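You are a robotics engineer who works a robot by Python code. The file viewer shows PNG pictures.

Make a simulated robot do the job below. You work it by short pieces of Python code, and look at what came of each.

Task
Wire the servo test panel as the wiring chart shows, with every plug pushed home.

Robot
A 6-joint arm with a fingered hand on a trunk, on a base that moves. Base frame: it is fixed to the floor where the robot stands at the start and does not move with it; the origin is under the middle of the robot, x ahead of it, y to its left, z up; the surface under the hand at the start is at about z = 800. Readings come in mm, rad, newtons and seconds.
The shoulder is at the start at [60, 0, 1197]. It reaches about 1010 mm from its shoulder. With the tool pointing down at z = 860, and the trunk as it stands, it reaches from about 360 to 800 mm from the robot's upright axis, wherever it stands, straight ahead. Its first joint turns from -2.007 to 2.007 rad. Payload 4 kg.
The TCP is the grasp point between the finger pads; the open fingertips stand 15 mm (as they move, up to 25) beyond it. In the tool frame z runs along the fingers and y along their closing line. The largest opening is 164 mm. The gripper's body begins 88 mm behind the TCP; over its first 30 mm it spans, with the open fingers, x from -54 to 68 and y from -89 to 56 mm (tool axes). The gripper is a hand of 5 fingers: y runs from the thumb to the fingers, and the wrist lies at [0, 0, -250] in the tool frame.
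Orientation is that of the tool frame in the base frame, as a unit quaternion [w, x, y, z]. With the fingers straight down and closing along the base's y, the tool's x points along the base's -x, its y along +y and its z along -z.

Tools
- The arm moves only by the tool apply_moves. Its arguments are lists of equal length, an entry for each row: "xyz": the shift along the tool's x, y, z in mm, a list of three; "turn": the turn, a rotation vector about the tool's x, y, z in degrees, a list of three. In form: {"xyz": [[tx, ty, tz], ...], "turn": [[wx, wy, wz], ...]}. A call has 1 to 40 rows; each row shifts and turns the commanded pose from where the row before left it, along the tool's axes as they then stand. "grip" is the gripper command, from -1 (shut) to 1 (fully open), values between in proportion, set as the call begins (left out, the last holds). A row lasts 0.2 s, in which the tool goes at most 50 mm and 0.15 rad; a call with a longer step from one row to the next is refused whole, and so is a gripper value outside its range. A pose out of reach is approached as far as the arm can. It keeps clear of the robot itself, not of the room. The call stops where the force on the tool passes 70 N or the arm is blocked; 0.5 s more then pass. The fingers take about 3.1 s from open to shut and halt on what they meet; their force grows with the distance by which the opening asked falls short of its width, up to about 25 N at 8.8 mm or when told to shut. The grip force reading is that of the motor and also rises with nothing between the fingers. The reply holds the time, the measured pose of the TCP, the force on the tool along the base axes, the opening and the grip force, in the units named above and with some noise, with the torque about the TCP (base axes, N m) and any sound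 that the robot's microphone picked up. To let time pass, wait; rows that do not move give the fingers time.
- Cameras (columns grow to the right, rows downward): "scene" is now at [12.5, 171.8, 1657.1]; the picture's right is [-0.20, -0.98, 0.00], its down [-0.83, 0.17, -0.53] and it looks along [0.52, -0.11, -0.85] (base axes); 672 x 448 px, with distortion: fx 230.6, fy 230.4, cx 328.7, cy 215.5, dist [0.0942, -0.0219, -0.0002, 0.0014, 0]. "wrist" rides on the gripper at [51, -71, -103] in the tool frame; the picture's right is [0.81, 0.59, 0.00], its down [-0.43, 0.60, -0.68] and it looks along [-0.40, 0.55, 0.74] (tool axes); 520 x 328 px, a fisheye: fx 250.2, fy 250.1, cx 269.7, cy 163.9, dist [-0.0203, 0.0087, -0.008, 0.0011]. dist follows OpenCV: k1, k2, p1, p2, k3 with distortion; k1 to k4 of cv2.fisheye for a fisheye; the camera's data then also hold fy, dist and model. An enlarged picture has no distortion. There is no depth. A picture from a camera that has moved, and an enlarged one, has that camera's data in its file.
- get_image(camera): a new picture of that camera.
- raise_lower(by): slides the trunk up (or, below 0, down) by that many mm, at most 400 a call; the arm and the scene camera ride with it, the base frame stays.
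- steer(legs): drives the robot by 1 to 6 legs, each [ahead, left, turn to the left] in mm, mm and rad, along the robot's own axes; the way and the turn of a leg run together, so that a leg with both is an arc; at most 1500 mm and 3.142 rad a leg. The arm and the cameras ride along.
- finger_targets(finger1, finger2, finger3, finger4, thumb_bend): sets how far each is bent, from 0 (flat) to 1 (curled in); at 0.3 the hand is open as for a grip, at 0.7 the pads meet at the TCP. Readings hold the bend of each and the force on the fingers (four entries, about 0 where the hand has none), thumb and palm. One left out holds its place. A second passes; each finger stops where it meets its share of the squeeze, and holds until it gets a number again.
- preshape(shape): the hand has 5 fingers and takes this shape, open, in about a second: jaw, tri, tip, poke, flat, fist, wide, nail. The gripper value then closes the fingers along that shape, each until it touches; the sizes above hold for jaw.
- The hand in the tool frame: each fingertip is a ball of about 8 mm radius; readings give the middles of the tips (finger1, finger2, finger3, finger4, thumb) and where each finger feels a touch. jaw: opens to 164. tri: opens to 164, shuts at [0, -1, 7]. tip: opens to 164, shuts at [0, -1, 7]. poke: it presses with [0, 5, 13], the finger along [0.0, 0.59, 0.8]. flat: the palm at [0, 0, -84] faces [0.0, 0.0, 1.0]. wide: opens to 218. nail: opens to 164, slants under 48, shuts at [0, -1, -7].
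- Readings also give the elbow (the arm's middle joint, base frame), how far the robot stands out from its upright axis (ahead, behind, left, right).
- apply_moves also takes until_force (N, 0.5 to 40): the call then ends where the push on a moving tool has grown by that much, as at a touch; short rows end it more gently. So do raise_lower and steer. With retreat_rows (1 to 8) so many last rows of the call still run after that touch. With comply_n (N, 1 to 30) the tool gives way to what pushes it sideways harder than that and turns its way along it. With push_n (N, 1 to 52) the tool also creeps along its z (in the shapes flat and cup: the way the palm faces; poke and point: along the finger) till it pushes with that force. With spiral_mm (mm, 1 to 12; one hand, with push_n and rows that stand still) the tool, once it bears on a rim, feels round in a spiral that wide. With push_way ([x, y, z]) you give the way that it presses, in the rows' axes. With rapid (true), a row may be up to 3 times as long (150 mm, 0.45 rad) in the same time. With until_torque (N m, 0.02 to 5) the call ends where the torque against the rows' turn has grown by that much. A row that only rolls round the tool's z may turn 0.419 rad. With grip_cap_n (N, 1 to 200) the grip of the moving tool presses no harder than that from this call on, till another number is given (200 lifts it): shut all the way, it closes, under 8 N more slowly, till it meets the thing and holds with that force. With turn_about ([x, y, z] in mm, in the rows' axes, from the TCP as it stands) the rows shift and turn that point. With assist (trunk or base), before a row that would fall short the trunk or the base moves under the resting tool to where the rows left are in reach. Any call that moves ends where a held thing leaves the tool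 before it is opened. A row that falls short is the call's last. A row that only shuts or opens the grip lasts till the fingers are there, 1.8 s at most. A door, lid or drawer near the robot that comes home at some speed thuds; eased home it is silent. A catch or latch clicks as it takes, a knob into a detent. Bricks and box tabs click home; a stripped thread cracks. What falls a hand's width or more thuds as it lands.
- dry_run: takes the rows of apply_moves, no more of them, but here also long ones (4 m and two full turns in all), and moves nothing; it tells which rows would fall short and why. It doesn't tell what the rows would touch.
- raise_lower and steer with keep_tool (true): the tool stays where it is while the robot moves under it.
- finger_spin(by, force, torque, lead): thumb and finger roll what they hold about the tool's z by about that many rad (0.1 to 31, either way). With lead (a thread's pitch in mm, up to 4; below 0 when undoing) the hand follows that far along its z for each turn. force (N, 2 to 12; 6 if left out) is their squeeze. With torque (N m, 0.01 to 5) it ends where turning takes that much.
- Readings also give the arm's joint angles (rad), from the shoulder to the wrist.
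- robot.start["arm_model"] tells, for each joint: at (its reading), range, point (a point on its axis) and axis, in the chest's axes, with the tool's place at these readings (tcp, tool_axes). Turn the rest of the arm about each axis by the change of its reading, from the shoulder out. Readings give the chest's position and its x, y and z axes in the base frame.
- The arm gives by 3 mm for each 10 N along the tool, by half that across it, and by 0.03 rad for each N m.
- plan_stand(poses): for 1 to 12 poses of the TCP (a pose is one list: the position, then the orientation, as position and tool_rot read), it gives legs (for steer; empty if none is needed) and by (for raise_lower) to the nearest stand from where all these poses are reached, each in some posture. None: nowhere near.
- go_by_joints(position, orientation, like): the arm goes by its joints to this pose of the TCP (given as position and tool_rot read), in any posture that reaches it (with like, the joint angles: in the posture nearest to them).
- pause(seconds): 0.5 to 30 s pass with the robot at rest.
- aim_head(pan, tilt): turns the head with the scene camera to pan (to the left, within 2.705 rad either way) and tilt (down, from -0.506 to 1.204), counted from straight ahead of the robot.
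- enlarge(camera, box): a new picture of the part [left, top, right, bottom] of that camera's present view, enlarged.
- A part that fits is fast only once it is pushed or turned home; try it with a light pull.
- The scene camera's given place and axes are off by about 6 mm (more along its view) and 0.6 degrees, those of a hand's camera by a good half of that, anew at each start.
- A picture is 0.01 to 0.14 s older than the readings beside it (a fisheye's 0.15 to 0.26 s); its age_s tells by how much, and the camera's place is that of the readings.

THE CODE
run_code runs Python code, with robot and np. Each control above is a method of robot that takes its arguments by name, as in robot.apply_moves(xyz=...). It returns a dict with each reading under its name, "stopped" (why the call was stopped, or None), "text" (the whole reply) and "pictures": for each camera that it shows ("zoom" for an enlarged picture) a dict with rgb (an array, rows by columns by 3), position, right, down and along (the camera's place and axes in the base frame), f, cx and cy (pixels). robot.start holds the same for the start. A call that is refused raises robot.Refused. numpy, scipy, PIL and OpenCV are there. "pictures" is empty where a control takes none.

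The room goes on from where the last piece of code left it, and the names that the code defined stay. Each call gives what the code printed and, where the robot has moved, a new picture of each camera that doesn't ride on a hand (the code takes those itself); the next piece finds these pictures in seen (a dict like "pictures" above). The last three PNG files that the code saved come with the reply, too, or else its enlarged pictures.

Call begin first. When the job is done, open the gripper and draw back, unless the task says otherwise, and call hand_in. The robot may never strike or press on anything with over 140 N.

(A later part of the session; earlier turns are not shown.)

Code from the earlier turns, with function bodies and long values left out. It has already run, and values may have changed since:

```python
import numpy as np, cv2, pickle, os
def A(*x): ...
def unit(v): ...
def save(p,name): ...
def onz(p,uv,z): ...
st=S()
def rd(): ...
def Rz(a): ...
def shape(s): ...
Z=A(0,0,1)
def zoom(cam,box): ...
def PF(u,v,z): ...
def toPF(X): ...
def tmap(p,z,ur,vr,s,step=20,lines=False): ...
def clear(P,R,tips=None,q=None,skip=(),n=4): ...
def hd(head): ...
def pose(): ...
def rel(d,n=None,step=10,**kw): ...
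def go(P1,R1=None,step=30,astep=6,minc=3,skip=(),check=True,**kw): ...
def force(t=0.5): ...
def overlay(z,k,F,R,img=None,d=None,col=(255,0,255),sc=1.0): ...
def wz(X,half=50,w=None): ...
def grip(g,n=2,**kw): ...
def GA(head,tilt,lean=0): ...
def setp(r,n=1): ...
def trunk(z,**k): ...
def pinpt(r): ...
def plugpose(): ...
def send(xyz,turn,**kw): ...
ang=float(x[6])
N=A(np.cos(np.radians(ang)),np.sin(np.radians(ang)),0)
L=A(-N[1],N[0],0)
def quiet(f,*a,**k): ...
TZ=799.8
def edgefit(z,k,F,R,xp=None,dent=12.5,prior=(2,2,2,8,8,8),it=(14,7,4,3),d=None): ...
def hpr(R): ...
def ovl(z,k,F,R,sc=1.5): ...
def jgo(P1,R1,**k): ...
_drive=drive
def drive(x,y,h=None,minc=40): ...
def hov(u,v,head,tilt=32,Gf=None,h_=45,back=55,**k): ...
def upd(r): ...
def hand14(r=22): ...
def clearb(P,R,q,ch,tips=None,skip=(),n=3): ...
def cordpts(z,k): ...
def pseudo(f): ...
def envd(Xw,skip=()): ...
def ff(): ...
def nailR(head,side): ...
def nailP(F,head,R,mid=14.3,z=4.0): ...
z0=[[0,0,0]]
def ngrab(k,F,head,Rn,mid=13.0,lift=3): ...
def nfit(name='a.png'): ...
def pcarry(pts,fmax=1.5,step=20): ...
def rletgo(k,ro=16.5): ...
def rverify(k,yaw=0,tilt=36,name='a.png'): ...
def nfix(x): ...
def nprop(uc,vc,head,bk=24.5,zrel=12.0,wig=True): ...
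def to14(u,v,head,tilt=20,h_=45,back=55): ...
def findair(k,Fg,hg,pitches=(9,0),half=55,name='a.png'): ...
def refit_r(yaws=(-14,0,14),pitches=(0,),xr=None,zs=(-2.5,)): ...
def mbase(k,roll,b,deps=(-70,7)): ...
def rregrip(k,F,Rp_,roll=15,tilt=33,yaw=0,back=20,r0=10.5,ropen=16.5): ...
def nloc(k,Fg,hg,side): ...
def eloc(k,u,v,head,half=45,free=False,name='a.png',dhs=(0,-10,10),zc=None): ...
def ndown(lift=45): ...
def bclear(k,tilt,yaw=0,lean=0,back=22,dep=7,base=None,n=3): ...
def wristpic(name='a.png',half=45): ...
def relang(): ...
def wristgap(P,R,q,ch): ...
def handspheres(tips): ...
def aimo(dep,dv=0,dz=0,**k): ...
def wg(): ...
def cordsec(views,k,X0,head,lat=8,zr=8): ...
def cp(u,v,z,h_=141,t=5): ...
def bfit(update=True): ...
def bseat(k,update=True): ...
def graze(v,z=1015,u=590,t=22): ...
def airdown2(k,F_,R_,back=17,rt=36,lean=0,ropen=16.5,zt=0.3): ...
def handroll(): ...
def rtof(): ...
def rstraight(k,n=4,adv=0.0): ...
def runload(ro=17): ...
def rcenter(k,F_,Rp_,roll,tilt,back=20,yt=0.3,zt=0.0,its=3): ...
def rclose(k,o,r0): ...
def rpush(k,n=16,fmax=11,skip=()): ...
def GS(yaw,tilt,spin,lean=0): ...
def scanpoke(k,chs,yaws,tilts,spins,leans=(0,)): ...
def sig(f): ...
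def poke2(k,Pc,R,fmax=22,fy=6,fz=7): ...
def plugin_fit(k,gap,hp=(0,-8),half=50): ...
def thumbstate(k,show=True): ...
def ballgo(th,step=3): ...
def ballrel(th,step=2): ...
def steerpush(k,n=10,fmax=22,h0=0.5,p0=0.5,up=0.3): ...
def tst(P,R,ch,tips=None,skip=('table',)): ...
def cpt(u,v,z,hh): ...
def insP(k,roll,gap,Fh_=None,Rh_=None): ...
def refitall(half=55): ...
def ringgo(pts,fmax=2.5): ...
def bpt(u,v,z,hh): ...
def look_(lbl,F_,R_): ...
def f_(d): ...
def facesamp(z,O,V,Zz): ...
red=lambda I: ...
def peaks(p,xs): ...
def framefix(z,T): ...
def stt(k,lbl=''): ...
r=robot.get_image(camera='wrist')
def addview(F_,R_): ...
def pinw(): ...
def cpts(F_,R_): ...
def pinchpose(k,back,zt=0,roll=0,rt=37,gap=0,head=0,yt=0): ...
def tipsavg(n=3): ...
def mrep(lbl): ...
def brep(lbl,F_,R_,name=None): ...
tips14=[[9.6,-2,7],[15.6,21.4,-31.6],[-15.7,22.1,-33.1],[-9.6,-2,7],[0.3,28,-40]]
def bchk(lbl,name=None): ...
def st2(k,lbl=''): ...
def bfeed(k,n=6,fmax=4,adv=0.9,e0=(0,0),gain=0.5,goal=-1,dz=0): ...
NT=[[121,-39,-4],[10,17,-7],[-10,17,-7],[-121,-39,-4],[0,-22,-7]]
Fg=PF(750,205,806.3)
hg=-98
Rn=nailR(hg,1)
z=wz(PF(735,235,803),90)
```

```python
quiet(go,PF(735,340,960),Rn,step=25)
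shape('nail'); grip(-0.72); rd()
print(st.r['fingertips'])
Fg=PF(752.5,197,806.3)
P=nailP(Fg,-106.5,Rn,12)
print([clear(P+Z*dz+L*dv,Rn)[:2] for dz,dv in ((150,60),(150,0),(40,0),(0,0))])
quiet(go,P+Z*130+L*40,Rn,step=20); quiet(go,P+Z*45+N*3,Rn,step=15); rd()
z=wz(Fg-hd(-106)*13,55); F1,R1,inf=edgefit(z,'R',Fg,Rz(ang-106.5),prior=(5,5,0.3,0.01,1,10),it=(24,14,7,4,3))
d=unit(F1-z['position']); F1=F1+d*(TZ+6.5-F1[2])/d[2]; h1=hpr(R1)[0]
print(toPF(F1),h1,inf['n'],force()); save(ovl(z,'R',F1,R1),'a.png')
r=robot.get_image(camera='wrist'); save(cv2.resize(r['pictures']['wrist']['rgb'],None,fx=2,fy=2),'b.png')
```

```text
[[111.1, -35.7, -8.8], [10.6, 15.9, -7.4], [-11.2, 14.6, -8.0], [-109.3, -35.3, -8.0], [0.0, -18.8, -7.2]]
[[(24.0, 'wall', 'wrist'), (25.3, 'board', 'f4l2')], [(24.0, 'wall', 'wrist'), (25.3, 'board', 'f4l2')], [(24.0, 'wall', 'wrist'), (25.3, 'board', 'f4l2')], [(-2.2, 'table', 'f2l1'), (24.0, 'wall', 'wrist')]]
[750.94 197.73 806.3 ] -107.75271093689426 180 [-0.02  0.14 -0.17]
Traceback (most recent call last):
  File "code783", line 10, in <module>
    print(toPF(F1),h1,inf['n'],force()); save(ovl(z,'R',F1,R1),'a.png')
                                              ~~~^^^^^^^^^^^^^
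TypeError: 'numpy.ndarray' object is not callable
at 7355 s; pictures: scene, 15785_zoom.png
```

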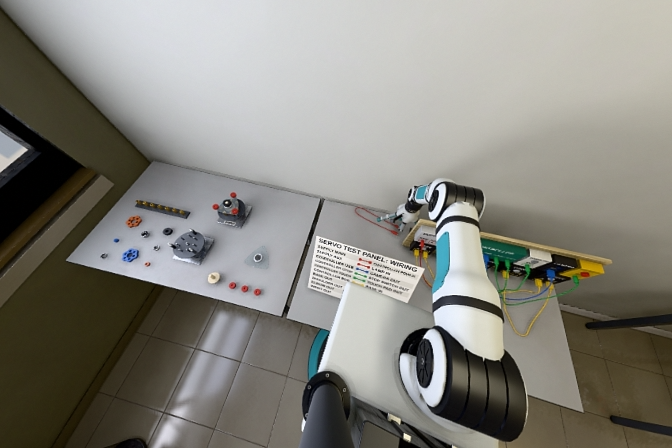

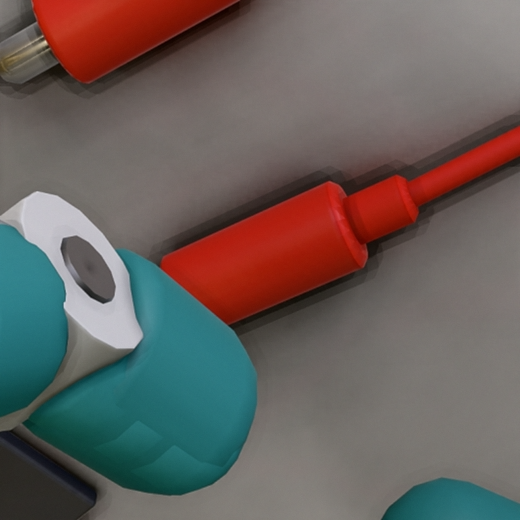

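```python
import types,dis
print(pseudo(ovl))
used={}
def names(co):
    s=set(i.argval for i in dis.get_instructions(co) if i.opname=='LOAD_GLOBAL')
    for c_ in co.co_consts:
        if isinstance(c_,types.CodeType): s|=names(c_)
    return s
for n_,f_ in list(globals().items()):
    if isinstance(f_,types.FunctionType):
        for g_ in names(f_.__code__): used.setdefault(g_,[]).append(n_)
mine='up route VV CAL FV ims k c d e o G Ft Rt FM RM NT pp vt sel C pts sc za zb Xc ok z1 z2 P0 R0 G0 F0 tips14 ch R P X F1 R1 Fa Ra Rg Rn Rp Ftg Fa2 hg h1 Fg t f gap p2 Rn_ tp zw r z i a b ln zt du dv d0 c1 c4 inf n_ side rl'.split()
print({m:used[m] for m in mine if m in used})
```

```text
overlay z, k F, R sc ('sc',) ()5 =>im
  z .get|self 'pts' lis0 ()2 get_iter for_iter unpack_s =>u, v (0, 255, 255) im int v 0.5 + sc * ()1 int u 0.5 + sc * ()1 tup2 => J end_for
  im ret 
{'up': ['overlay'], 'CAL': ['logcal'], 'FV': ['addview'], 'FM': ['mrep'], 'RM': ['mrep'], 'R0': ['par'], 'F0': ['par'], 'R': ['tipgo'], 'Rp': ['peck']}
at 7355 s; pictures: none, as the robot has not moved
```

```python
print(pseudo(overlay))
def up(im,sc=1.5):
    return cv2.resize(np.ascontiguousarray(im),None,fx=sc,fy=sc,interpolation=cv2.INTER_CUBIC)
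save(ovl(z,'R',F1,R1),'a.png')
r=robot.get_image(camera='wrist'); save(up(r['pictures']['wrist']['rgb'],2),'b.png')
```

```text
img JNN sc 1 bool(==) JF z 'rgb' [] .copy|self ()0 J up z, sc ()2 J img =>img
  parts k, d ()2 None 2 binary_s get_iter for_iter =>p end_for
  proj z, F p, R .T @ + ()2 0.5 + sc * 0.5 - =>uv cv2 .convexHull|self uv .astype|self np .float32 ()1 ()1 =>h_ cv2 .polylines|self img np .round|self h_ 8 * ()1 .astype|self np .int32 ()1 lis1 True col 1 cv2 .LINE_AA 3 ()7 J
  img ret 
Traceback (most recent call last):
  File "code785", line 4, in <module>
    save(ovl(z,'R',F1,R1),'a.png')
         ~~~^^^^^^^^^^^^^
  File "code785", line 3, in up
    return cv2.resize(np.ascontiguousarray(im),None,fx=sc,fy=sc,interpolation=cv2.INTER_CUBIC)
           ~~~~~~~~~~^^^^^^^^^^^^^^^^^^^^^^^^^^^^^^^^^^^^^^^^^^^^^^^^^^^^^^^^^^^^^^^^^^^^^^^^^
cv2.error: OpenCV(4.12.0) :-1: error: (-5:Bad argument) in function 'resize'
> Overload resolution failed:
>  - src data type = object is not supported
>  - Expected Ptr<cv::UMat> for argument 'src'
at 7355 s; pictures: none, as the robot has not moved
```

```python
def up(z_,sc=1.5):
    im=z_['rgb'] if isinstance(z_,dict) else z_
    return cv2.resize(np.ascontiguousarray(im),None,fx=sc,fy=sc,interpolation=cv2.INTER_CUBIC)
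save(ovl(z,'R',F1,R1),'a.png')
r=robot.get_image(camera='wrist'); save(up(r['pictures']['wrist'],2),'b.png')
```

```text
at 7355 s; pictures: a.png, b.png
```

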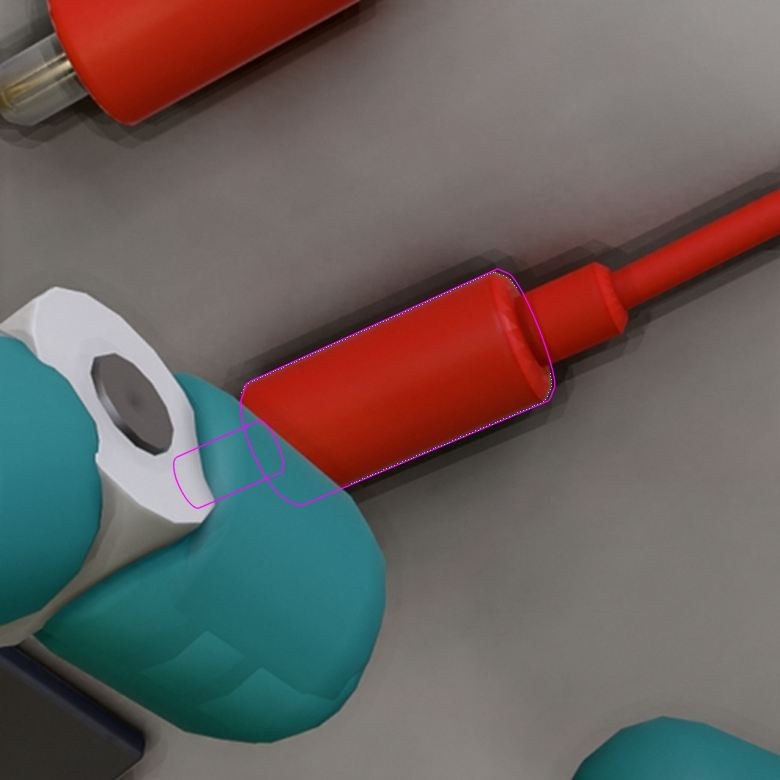

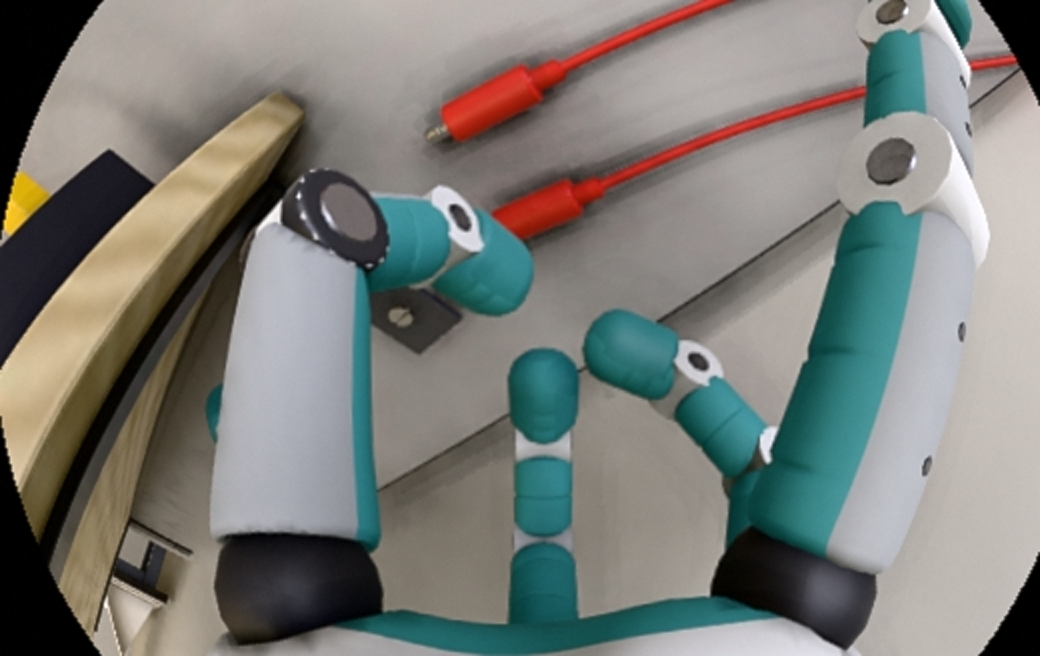

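```python
Rn=nailR(-101,1)
print(clear(nailP(F1,h1,Rn,12.5)+Z*14,Rn))
ok=ngrab('R',F1,h1,Rn,mid=12.5)
st.Rh=nailR(-101,1).T@Rz(ang-101); print(ok); nfit()
```

```text
[(11.8, 'table', 'f2l1'), (18.8, 'board', 'f4l2'), (25.2, 'wall', 'wrist'), (37.5, 'lower', 'f4l2')]
nail stopped in row 5: the force on the tool changed by as much as was asked; the commanded pose now lies on the row's line, as far along as the tool got [np.float64(18.9), np.float64(15.3), np.float64(15.9), np.float64(16.4), np.float64(15.8)] 9.3 [0.0, 3.2, 3.6, 0.0, 5.9, 0.0] [None, [7.7, 6.2, -1.0], [-7.3, 4.6, -1.3], None, [0.1, -7.7, 0.1]]
True
nfit [-10.7  -2.8  -2. ] [-100.7    3.1] 31 0.112
at 7363 s; pictures: scene, a.png
```

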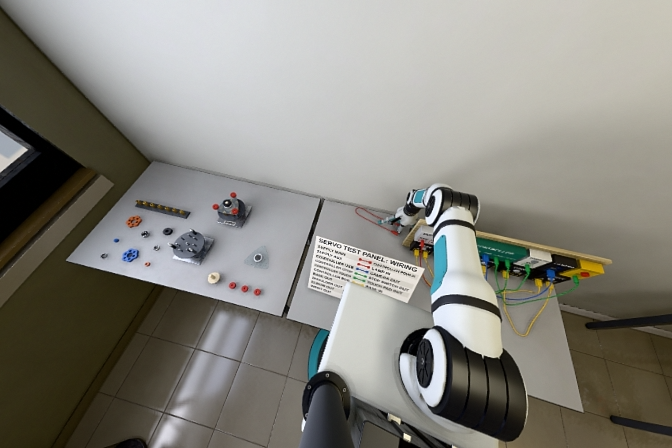

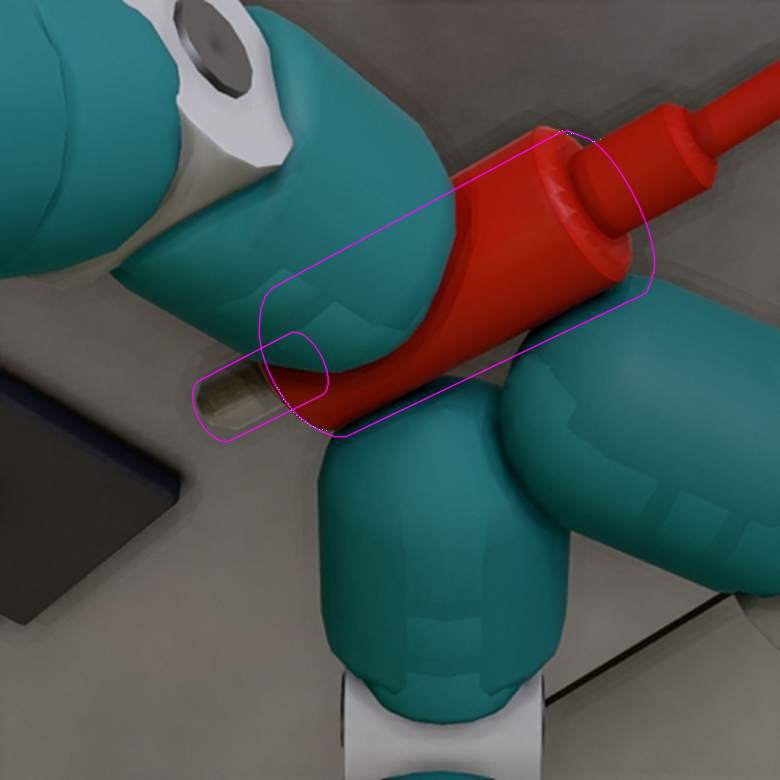

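```python
st.Fh=A(-11.5,-1.5,2.0)
ok=pcarry([(748,230,834,-100),(720,290,834,-98),(665,320,832,-95)],step=10)
print(st.r.get('touch'),st.r['width'])
if ok:
    ndown(45)
    Fg=PF(665,320,806.3)
    grip(-0.72)
    F1,h1,n_=nloc('R',Fg,-95,1)
```

```text
(748, 230, 834, -100)  [-0.   0.2 -0.1] [3.3, 3.5, 5.8] [0.6 0.2]
Traceback (most recent call last):
  File "code788", line 2, in <module>
    ok=pcarry([(748,230,834,-100),(720,290,834,-98),(665,320,832,-95)],step=10)
  File "code419", line 3, in pcarry
    r=quiet(goplug,PF(u,v,z),Rz(ang+hh_),step=step,astep=5); rd(); f=toPF(st.r['mean force'])
  File "code62", line 5, in quiet
    with contextlib.redirect_stdout(b): r=f(*a,**k)
                                          ~^^^^^^^^
Exception: path bad {'q': array([-0.23,  1.54,  0.  ,  1.11,  0.  ,  0.49,  0.27]), 'margin': 0.87, 'err': 0.0, 'dq': 0.03, 'clear': (1.0, 'board', 'f4l2')}
at 7365 s; pictures: scene
```

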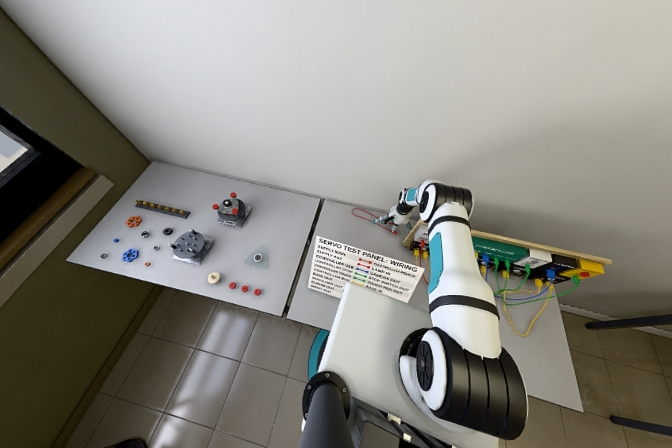

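```python
ok=pcarry([(745,300,836,-97),(715,335,836,-95),(655,345,832,-92)],step=10)
print(st.r.get('touch'),st.r['width'])
if ok:
    ndown(45)
    Fg=PF(655,345,806.3)
    grip(-0.72)
    z=wz(PF(670,350,803),120); save(tmap(z,806,(580,810),(200,520),3,20),'a.png')
    F1,h1,n_=nloc('R',Fg,-92,1)
```

```text
(745, 300, 836, -97)  [ 0.3 -0.3 -0.2] [3.3, 3.5, 5.9] [0.6 0.3]
(715, 335, 836, -95)  [-0.  -0.2 -0.4] [3.2, 3.5, 5.9] [0.5 0.3]
(655, 345, 832, -92)  [0.1 0.3 0.2] [3.4, 3.5, 5.9] [0.3 0.3]
[None, [6.9, 5.7, -1.1], [-6.5, 5.8, -1.5], None, [0.0, -8.1, 0.3]] 9.3
stopped in row 15: the force on the tool changed by as much as was asked; the commanded pose now lies on the row's line, as far along as the tool got [654.9 345.5 805.1] [-0.61, -0.28, 0.46]
nloc [646.9 339.1 806.3] [-115.9   -1.6] 260 0.021
at 7384 s; pictures: scene, a.png, b.png
```

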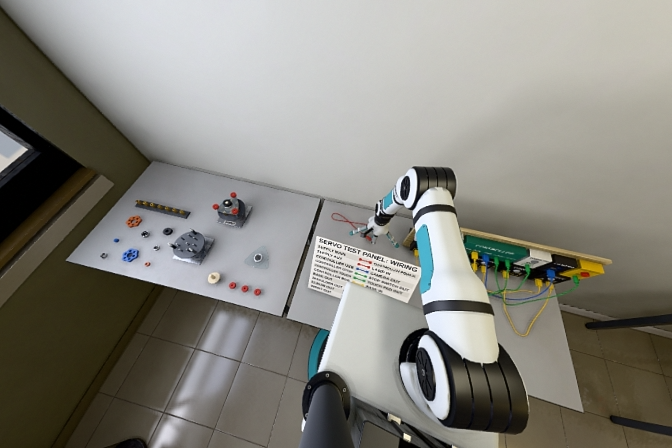

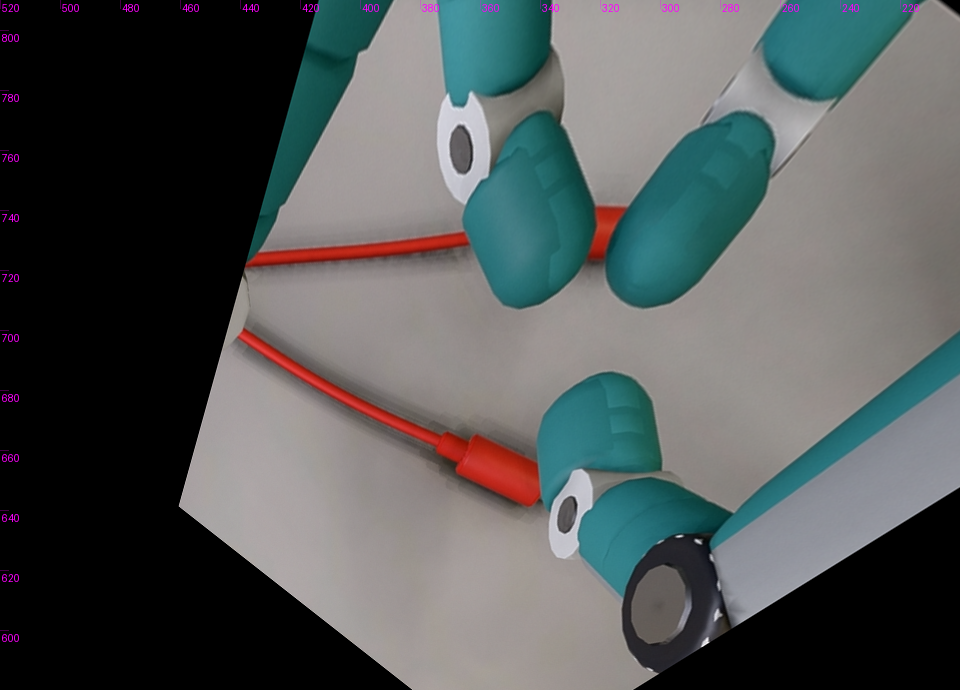

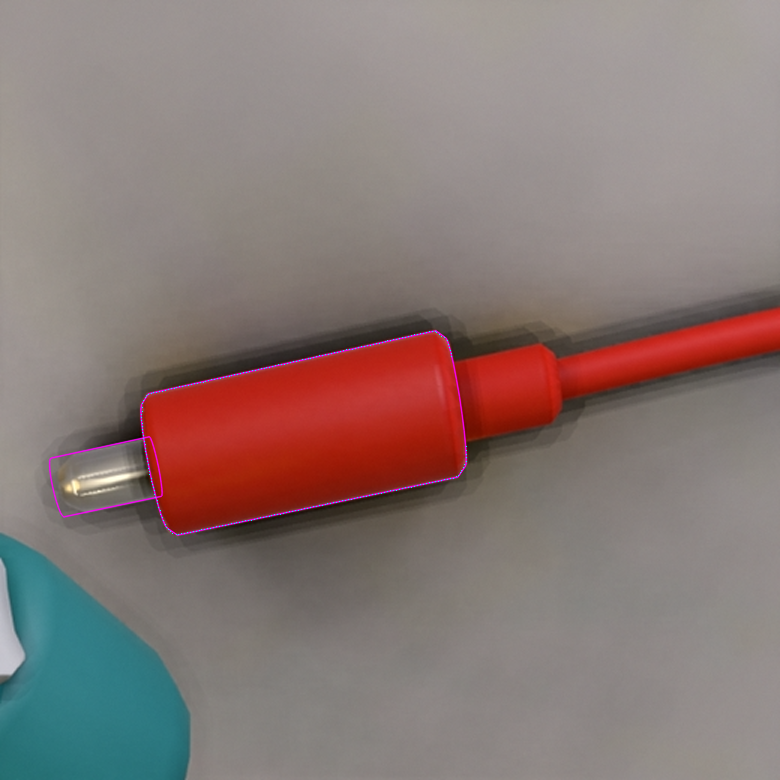

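```python
Rn=nailR(-113,1)
print(clear(nailP(F1,h1,Rn,12.5)+Z*14,Rn))
ok=ngrab('R',F1,h1,Rn,mid=12.5)
st.Rh=nailR(-113,1).T@Rz(ang-113); print(ok); nfit(); st.Rh=nailR(-113,1).T@Rz(ang-113)
```

```text
[(11.8, 'table', 'f2l1'), (64.8, 'foot', 'f4l2'), (101.2, 'board', 'f4l2'), (106.0, 'lower', 'f4l2')]
nail None [np.float64(11.8), np.float64(8.1), np.float64(8.2), np.float64(10.4), np.float64(7.8)] 13.3 [0.1, 2.1, 1.6, 0.0, 3.6, 0.0] [None, [7.7, 5.2, -7.6], [-8.2, 5.0, -6.5], None, [0.1, -8.0, -7.6]]
True
nfit [-13.3  -1.8  -6.6] [-114.    -2.3] 107 0.024
at 7391 s; pictures: scene, a.png
```

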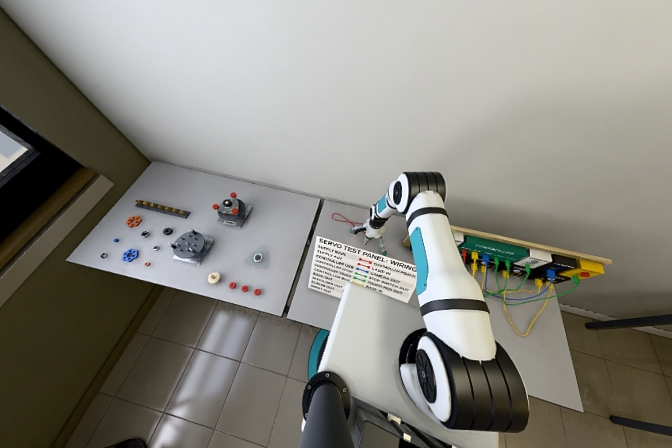

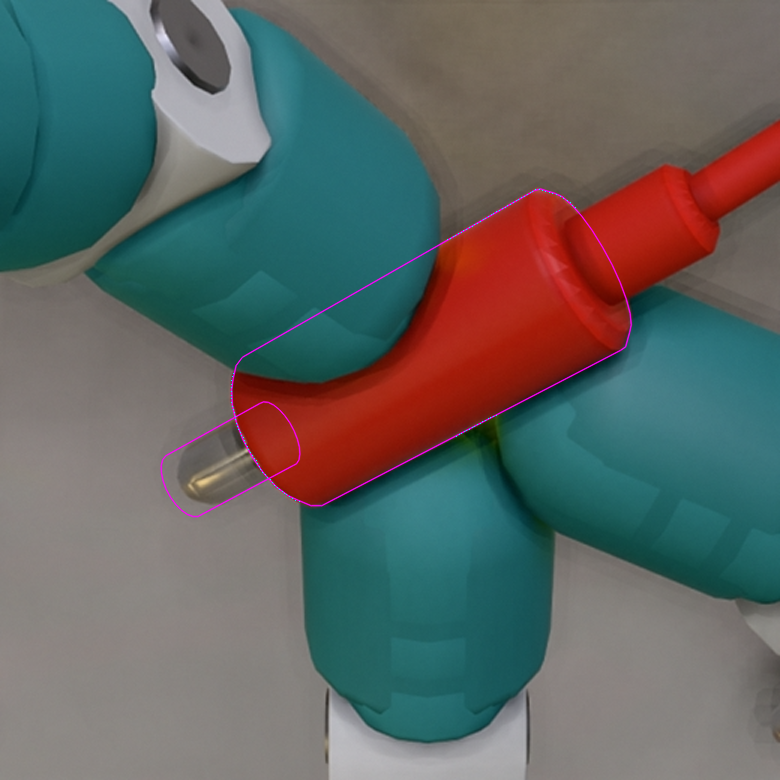

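```python
ok=pcarry([(660,360,900,-113),(675,390,1020,-110),(680,400,1150,-105),(675,400,1270,-100),(660,410,1372,-95)],step=20)
z=zoom('scene',[300,150,420,270]); save(z['rgb'],'a.png')
```

```text
(660, 360, 900, -113)  [ 0.2 -0.  -0.2] [2.6, 1.6, 4.1] [0.4 0.7]
(675, 390, 1020, -110)  [-0.4 -0.  -0.1] [2.2, 2.3, 4.5] [0.5 0.7]
(680, 400, 1150, -105)  [ 0.2 -0.2 -0.1] [2.0, 2.2, 4.2] [0.7 0.6]
(675, 400, 1270, -100)  [-0.4  0.  -0.4] [1.4, 2.5, 4.1] [0.9 0.5]
(660, 410, 1372, -95)  [ 0.6  0.3 -0. ] [1.3, 2.6, 3.9] [1.1 0.4]
at 7403 s; pictures: scene, a.png
```

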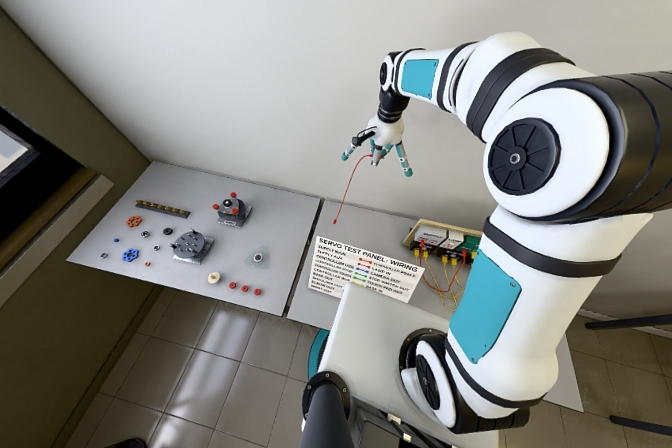

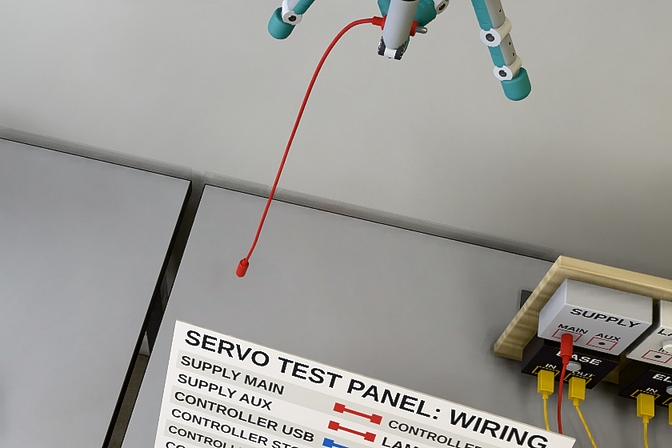

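```python
ok=pcarry([(630,520,1378,-95),(580,610,1380,-95),(455,615,1380,-95)],step=15)
upd(robot.pause(seconds=2))
z=zoom('scene',[250,170,400,320]); save(z['rgb'],'b.png')
if ok:
    drive(-138,240,0); upd(robot.pause(seconds=2)); print(toPF(plugpose()[0]),ff())
    z=zoom('scene',[180,130,380,330]); save(z['rgb'],'a.png')
```

```text
(630, 520, 1378, -95)  [-0.1  0.3 -0.2] [1.8, 2.3, 4.0] [1.1 0.6]
(580, 610, 1380, -95)  [ 0.2 -0.6 -0. ] [1.9, 2.2, 4.0] [1.2 0.8]
(455, 615, 1380, -95)  [ 0.1  0.2 -0.4] [1.9, 2.2, 4.1] [1.1 1. ]
drive None [-138.9, 236.8, -0.0]
[ 251.48  634.36 1379.6 ] [1.8, 2.0, 3.8]
at 7423 s; pictures: scene, b.png, a.png
```

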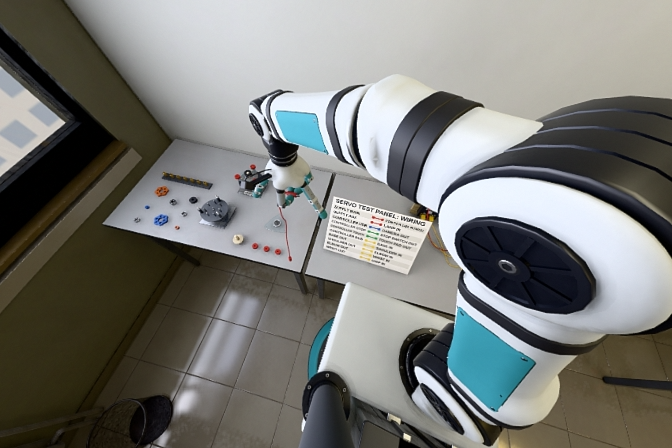

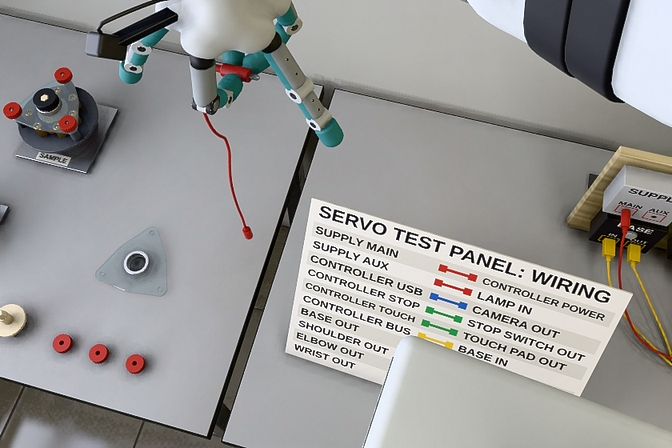

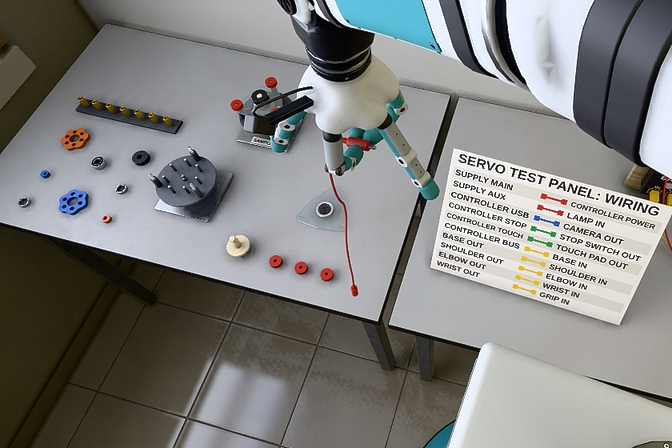

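```python
drive(-138,-400,0); upd(robot.pause(seconds=2)); print(toPF(plugpose()[0]),ff(),st.r['joint angles'])
pts_=[]
for (du,dv),h_ in [((215,20),-80),((245,-60),-45),((262,-130),0),((265,-175),45),((265,-185),88)]:
    F_=A(du,dv)+68*A(np.cos(np.radians(h_)),np.sin(np.radians(h_)))
    pts_.append((round(F_[0]),round(F_[1]),1365,h_))
ok=pcarry(pts_,step=15)
upd(robot.pause(seconds=3))
z=zoom('scene',[250,130,430,270]); save(z['rgb'],'a.png')
```

```text
drive None [-141.1, -379.2, -0.001]
[ 186.88   18.33 1379.29] [1.8, 2.3, 4.0] [-1.023, 0.267, 0.0, 1.805, -0.005, 1.068, 1.007]
(227, -47, 1365, -80)  [-0.4 -0.2 -0.5] [2.0, 2.1, 4.2] [1.  0.6]
(293, -108, 1365, -45)  [ 0.2 -0.   0. ] [2.1, 1.9, 4.1] [ 1.  -0.2]
(330, -130, 1365, 0)  [-0.1  0.2 -0.2] [2.2, 2.0, 4.1] [ 1.  -1.1]
(313, -127, 1365, 45)  [-0.2 -0.1 -0.3] [2.3, 1.9, 3.9] [ 1.  -1.8]
(267, -117, 1365, 88)  [-0.2  0.3 -0.4] [1.4, 2.2, 3.6] [ 1.  -2.6]
at 7450 s; pictures: scene, a.png
```

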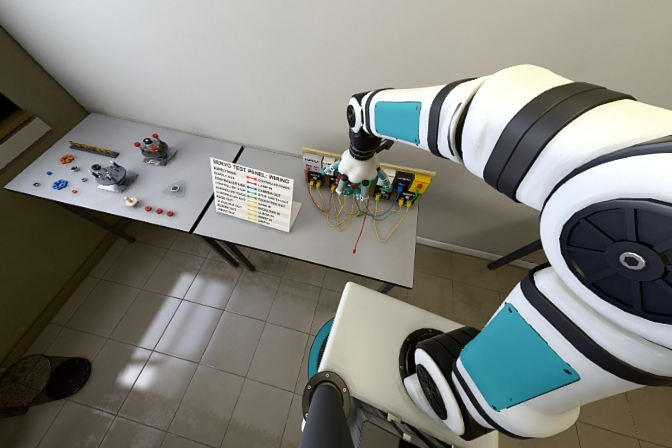

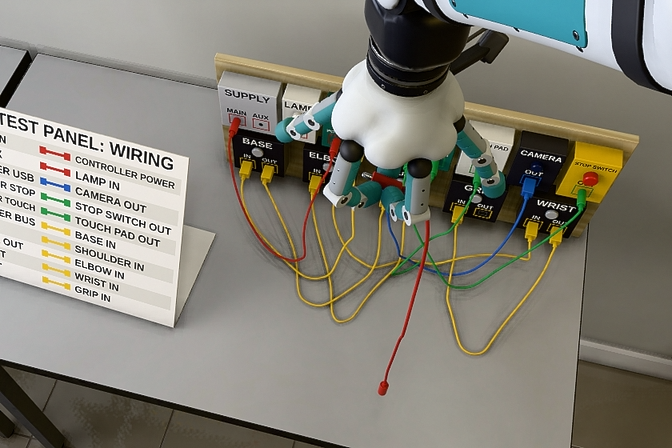

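```python
ok=pcarry([(272,-115,1318,88),(270,-75,1268,88),(266,-20,1205,88),(264,35,1140,85),(280,75,1080,60),(330,85,1015,15),(385,45,945,-30),(405,-20,885,-50),(395,-85,845,-45)],step=15)
z=zoom('scene',[280,170,400,270]); save(up(z,1.5),'a.png')
```

```text
(272, -115, 1318, 88)  [ 0.  -0.  -0.1] [2.1, 2.4, 4.5] [ 0.9 -2.6]
(270, -75, 1268, 88)  [-0.   0.1 -0.5] [2.1, 2.3, 4.4] [ 0.8 -2.5]
(266, -20, 1205, 88)  [-0.2  0.2 -0.2] [2.2, 2.1, 4.1] [ 0.7 -2.4]
(264, 35, 1140, 85)  [ 0.   0.2 -0.2] [1.8, 2.4, 4.2] [ 0.6 -2.3]
(280, 75, 1080, 60)  [0.2 0.2 0.2] [1.8, 2.5, 4.2] [ 0.6 -1.8]
(330, 85, 1015, 15)  [-0.3  0.2  0. ] [1.3, 2.3, 3.7] [ 0.7 -1. ]
(385, 45, 945, -30)  [-0.3 -0.3  0. ] [1.1, 2.3, 3.5] [ 0.7 -0.3]
(405, -20, 885, -50)  [-0.   0.4  0. ] [1.5, 2.1, 3.7] [ 0.6 -0.1]
(395, -85, 845, -45)  [-0.4  0.2 -0.4] [1.7, 2.2, 3.9] [ 0.5 -0.3]
at 7472 s; pictures: scene, a.png
```

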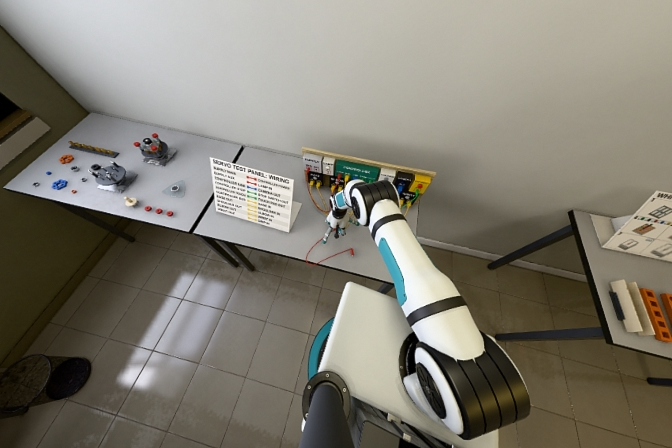

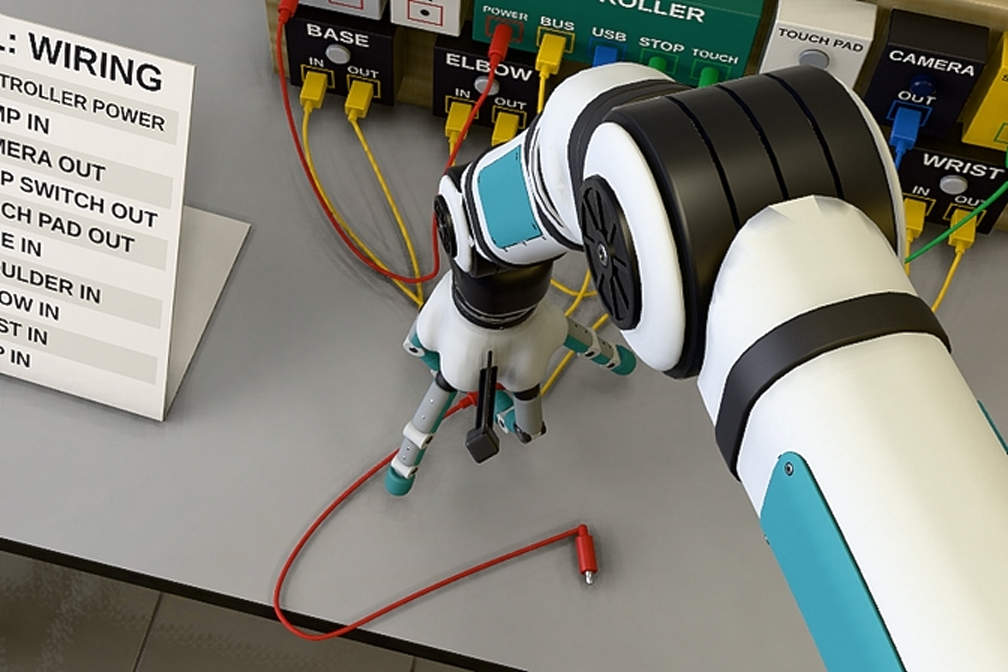

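```python
pcarry([(350,-76,845,-40)])
nfit(name=None); st.Rh=nailR(-113,1).T@Rz(ang-113)
z=wz(PF(402,-86,802),55); save(tmap(z,801.6,(370,440),(-125,-50),9,10),'a.png')
pts,_=cordpts(z,'Y'); C=np.array([toPF(onz(z,p,801.6)) for p in pts])
sel=C[(C[:,1]<-65)&(C[:,1]>-110)&(C[:,0]<408)]; print(np.round(sel[np.argsort(sel[:,1])][::max(1,len(sel)//14),:2],1).tolist())
```

```text
(350, -76, 845, -40)  [-0.2  0.2 -0.1] [1.6, 2.2, 3.9] [ 0.4 -0.3]
nfit [-13.5  -1.8  -6.2] [-42.3  -9.9] 83 0.027
[[404.7, -109.7], [402.0, -107.1], [399.5, -104.0], [396.9, -99.9], [396.3, -98.2], [395.6, -96.7], [395.4, -95.7], [394.9, -94.9], [394.9, -93.8], [395.0, -91.1], [395.8, -88.4], [397.8, -85.1], [399.5, -83.3], [403.7, -81.2]]
at 7474 s; pictures: scene, a.png
```

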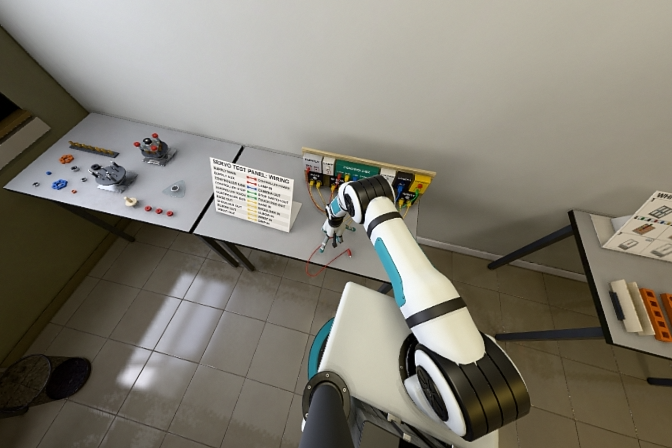

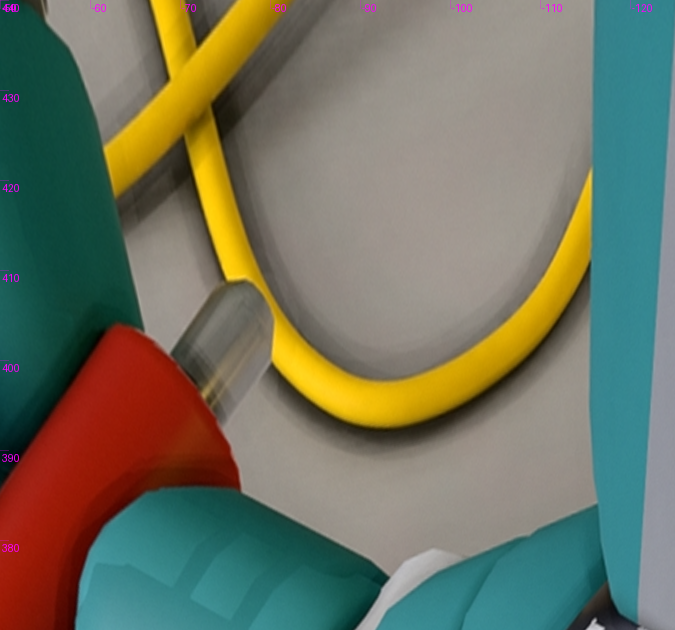

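```python
pcarry([(405,-92,838,-42)])
F0=nprop(398.3,-84.5,-42,bk=22.5,zrel=12.8,wig=False)
quiet(rel,Z*70-N*20,step=20)
hand14(14.5)
hov(412,-96,-42,tilt=27,h_=30,back=50)
F1,R1=findair('R',PF(415,-99.5,807),-42,pitches=(7,0))
z=zoom('scene',[280,170,400,270]); save(z['rgb'],'b.png')
```

```text
(405, -92, 838, -42)  [-0.1  0.3  0. ] [1.7, 2.2, 3.8] [ 0.5 -0.3]
None [415.2 -99.8 812.8] [0.71, -0.79, 3.53] [2.9, 1.8, 1.9, 0.1, 3.7, 0.0]
air [415.6 -98.5 805.3] [-40.9   8. ] 235 0.03
at 7501 s; pictures: scene, a.png, b.png
```

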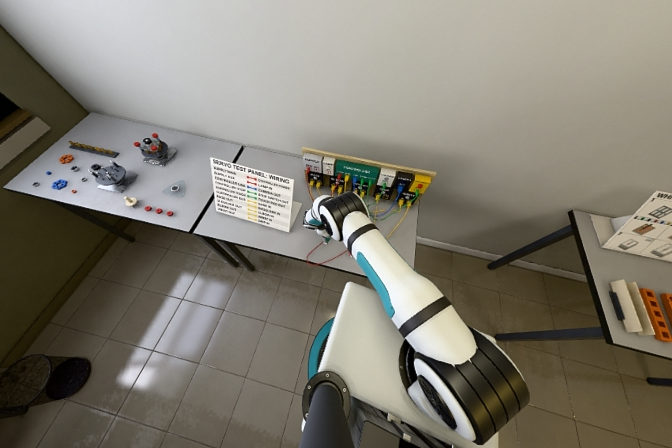

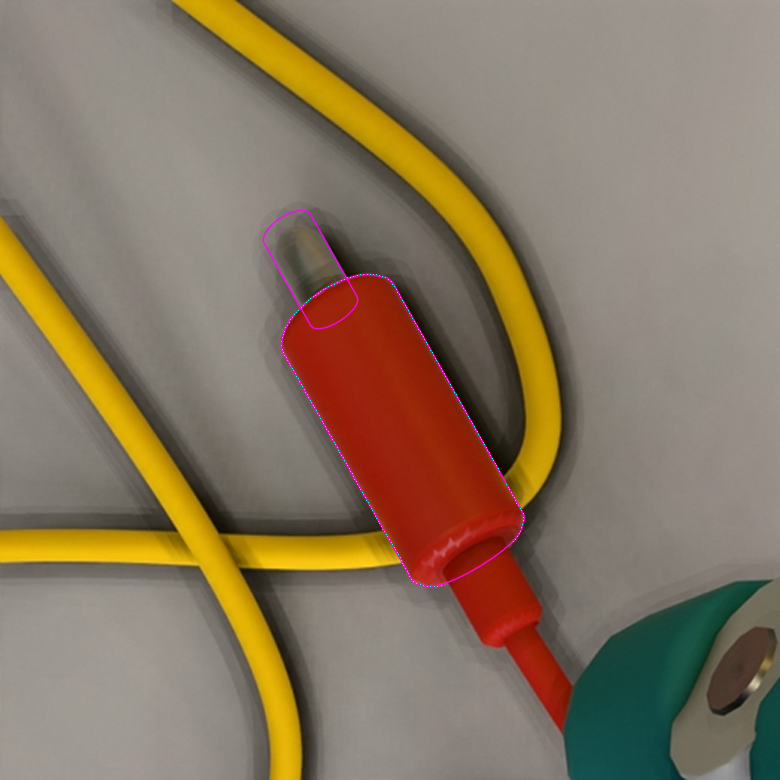

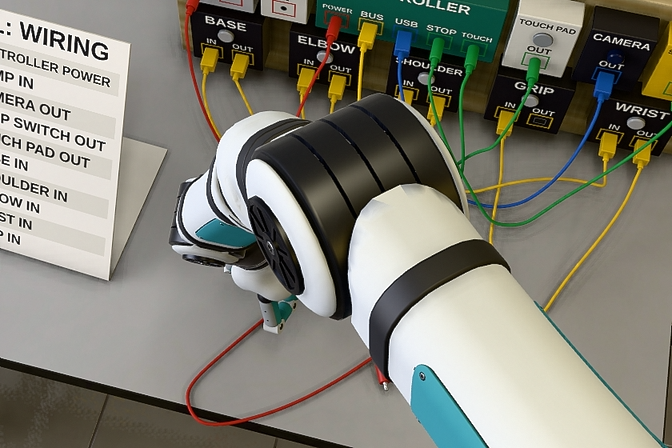

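```python
for k_ in ('LAMP','AUX'):
  for rl in (-8,0,8):
    print(k_,rl,[tst(*pinchpose(k_,b,roll=rl,rt=33),(-134,-304,1230),tips=tips14) for b in (26,36,50)])
Ft=F1.copy(); Rt=R1.copy()
quiet(go,PF(380,-90,1130),GA(-20,27),step=30)
trunk(1230); drive(-138,-307,0)
send(z0,z0,grip_cap_n=13)
Rg=GA(-41,27); G=Ft-Rt[:,0]*36; G[2]=TZ+11.3
quiet(go,G+Z*30-hd(-41)*15-Rg@pinpt(10),Rg,step=15)
Fa,Ra=brep('hover',Ft,Rt)
G=Fa-Ra[:,0]*36.2; G[2]=TZ+11.3
quiet(go,G+Z*4-Rg@pinpt(10),Rg,step=5,check=False)
Fa,Ra=brep('down',Fa,Ra,'a.png')
```

```text
LAMP -8 [(0.78, [-0.7, 0.6, -2.1], (6.8, 'lamp', 'f5l0')), (0.79, [-0.7, 0.6, -2.0], (16.8, 'lamp', 'f5l0')), (0.81, [-0.8, 0.6, -2.0], (30.8, 'lamp', 'f5l0'))]
LAMP 0 [(0.9, [-0.6, 0.5, -2.1], (6.8, 'lamp', 'f5l0')), (0.94, [-0.7, 0.5, -2.1], (16.8, 'lamp', 'f5l0')), (0.96, [-0.7, 0.5, -2.0], (30.3, 'plugPOWER', 'f1l1'))]
LAMP 8 [(0.82, [-0.5, 0.3, -2.2], (6.8, 'lamp', 'f5l0')), (0.87, [-0.5, 0.3, -2.1], (16.8, 'lamp', 'f5l0')), (0.94, [-0.6, 0.3, -2.1], (27.4, 'plugPOWER', 'f1l1'))]
AUX -8 [(0.66, [-0.7, 0.8, -2.1], (-0.5, 'plugMAIN', 'f4l1')), (0.67, [-0.7, 0.7, -2.1], (3.6, 'plugMAIN', 'f4l1')), (0.69, [-0.7, 0.7, -2.0], (15.5, 'chart', 'palm'))]
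AUX 0 [(0.82, [-0.6, 0.6, -2.1], (1.5, 'plugMAIN', 'f4l1')), (0.83, [-0.6, 0.6, -2.1], (5.0, 'plugMAIN', 'f4l1')), (0.85, [-0.6, 0.6, -2.0], (16.6, 'plugMAIN', 'f4l1'))]
AUX 8 [(0.87, [-0.5, 0.4, -2.1], (4.4, 'plugMAIN', 'f4l1')), (0.91, [-0.5, 0.4, -2.1], (7.4, 'plugMAIN', 'f4l1')), (0.97, [-0.6, 0.4, -2.0], (17.9, 'plugMAIN', 'f4l1'))]
trunk None [-137.7, -377.3, 1232.1]
drive None [-137.9, -307.5, -0.001]
hover [416.7 -97.6 804.8] [-40.9   8.2] 237 rel [ 52.7   1.5 -29.9] h42.1 D 32.1 [ 16.1  -5.    7.1 -16.   -5.    6.5] c [nan nan nan] [nan nan nan] F [ 0.  -0.   0.1] (0.0, 0.0)
down [415.9 -97.8 804.7] [-40.9   8.3] 261 rel [34.  -0.2 -7.6] h17.3 D 32.1 [ 16.1  -5.    7.1 -16.   -5.    6.5] c [nan nan nan] [nan nan nan] F [-0.2 -0.2  0. ] (0.1, 0.1)
at 7516 s; pictures: scene, a.png
```

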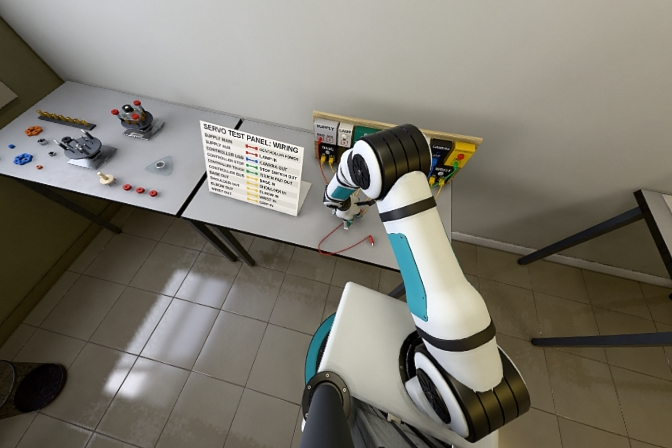

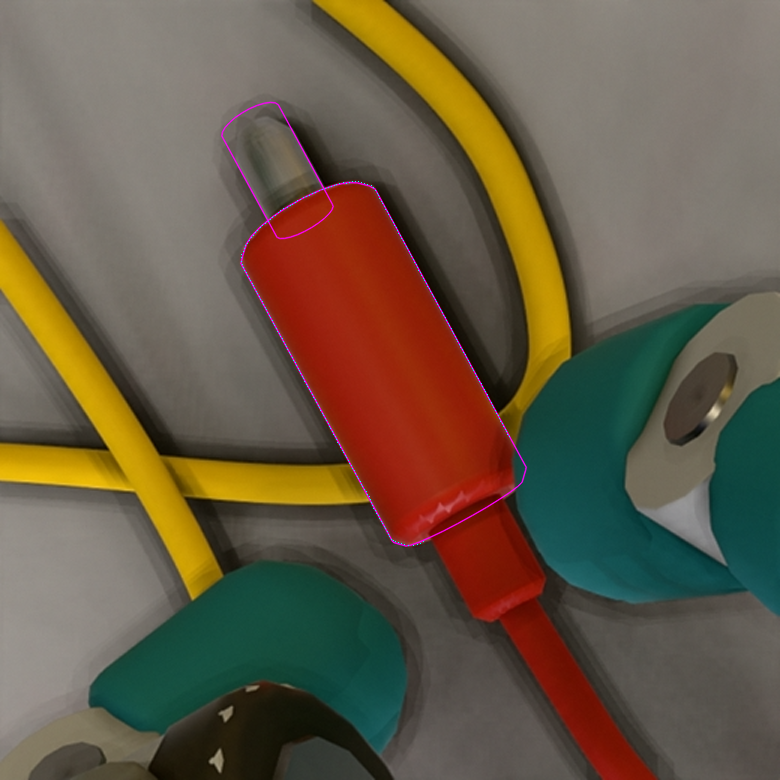

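```python
setp(13.0)
d=st.rel
quiet(rel,Ra[:,0]*(d[0]-35.9)+Ra[:,1]*(d[1]-0.5)+Ra[:,2]*(d[2]+2.5),n=4,filt=0)
Fa,Ra=brep('a',Fa,Ra); d=st.rel
quiet(rel,Ra[:,0]*(d[0]-35.7)*0.7+Ra[:,1]*(d[1]-0.5)*0.7+Ra[:,2]*(d[2]+0.9),n=2,filt=0)
Fa,Ra=brep('b',Fa,Ra,'a.png')
```

```text
a [416.2 -98.3 805.5] [-40.8   8.8] 283 rel [38.   0.4  0.2] h11.2 D 26.8 [ 13.6  -4.1   7.2 -13.2  -3.9   6.5] c [nan nan nan] [nan nan nan] F [0.  0.1 0. ] (0.0, 0.1)
b [415.7 -98.  805.7] [-40.9   8.6] 273 rel [34.8 -0.2 -1.3] h12.4 D 26.8 [ 13.6  -4.1   7.2 -13.2  -3.9   6.5] c [nan nan nan] [nan nan nan] F [ 0.2 -0.1  0.2] (0.1, 0.0)
at 7521 s; pictures: scene, a.png
```

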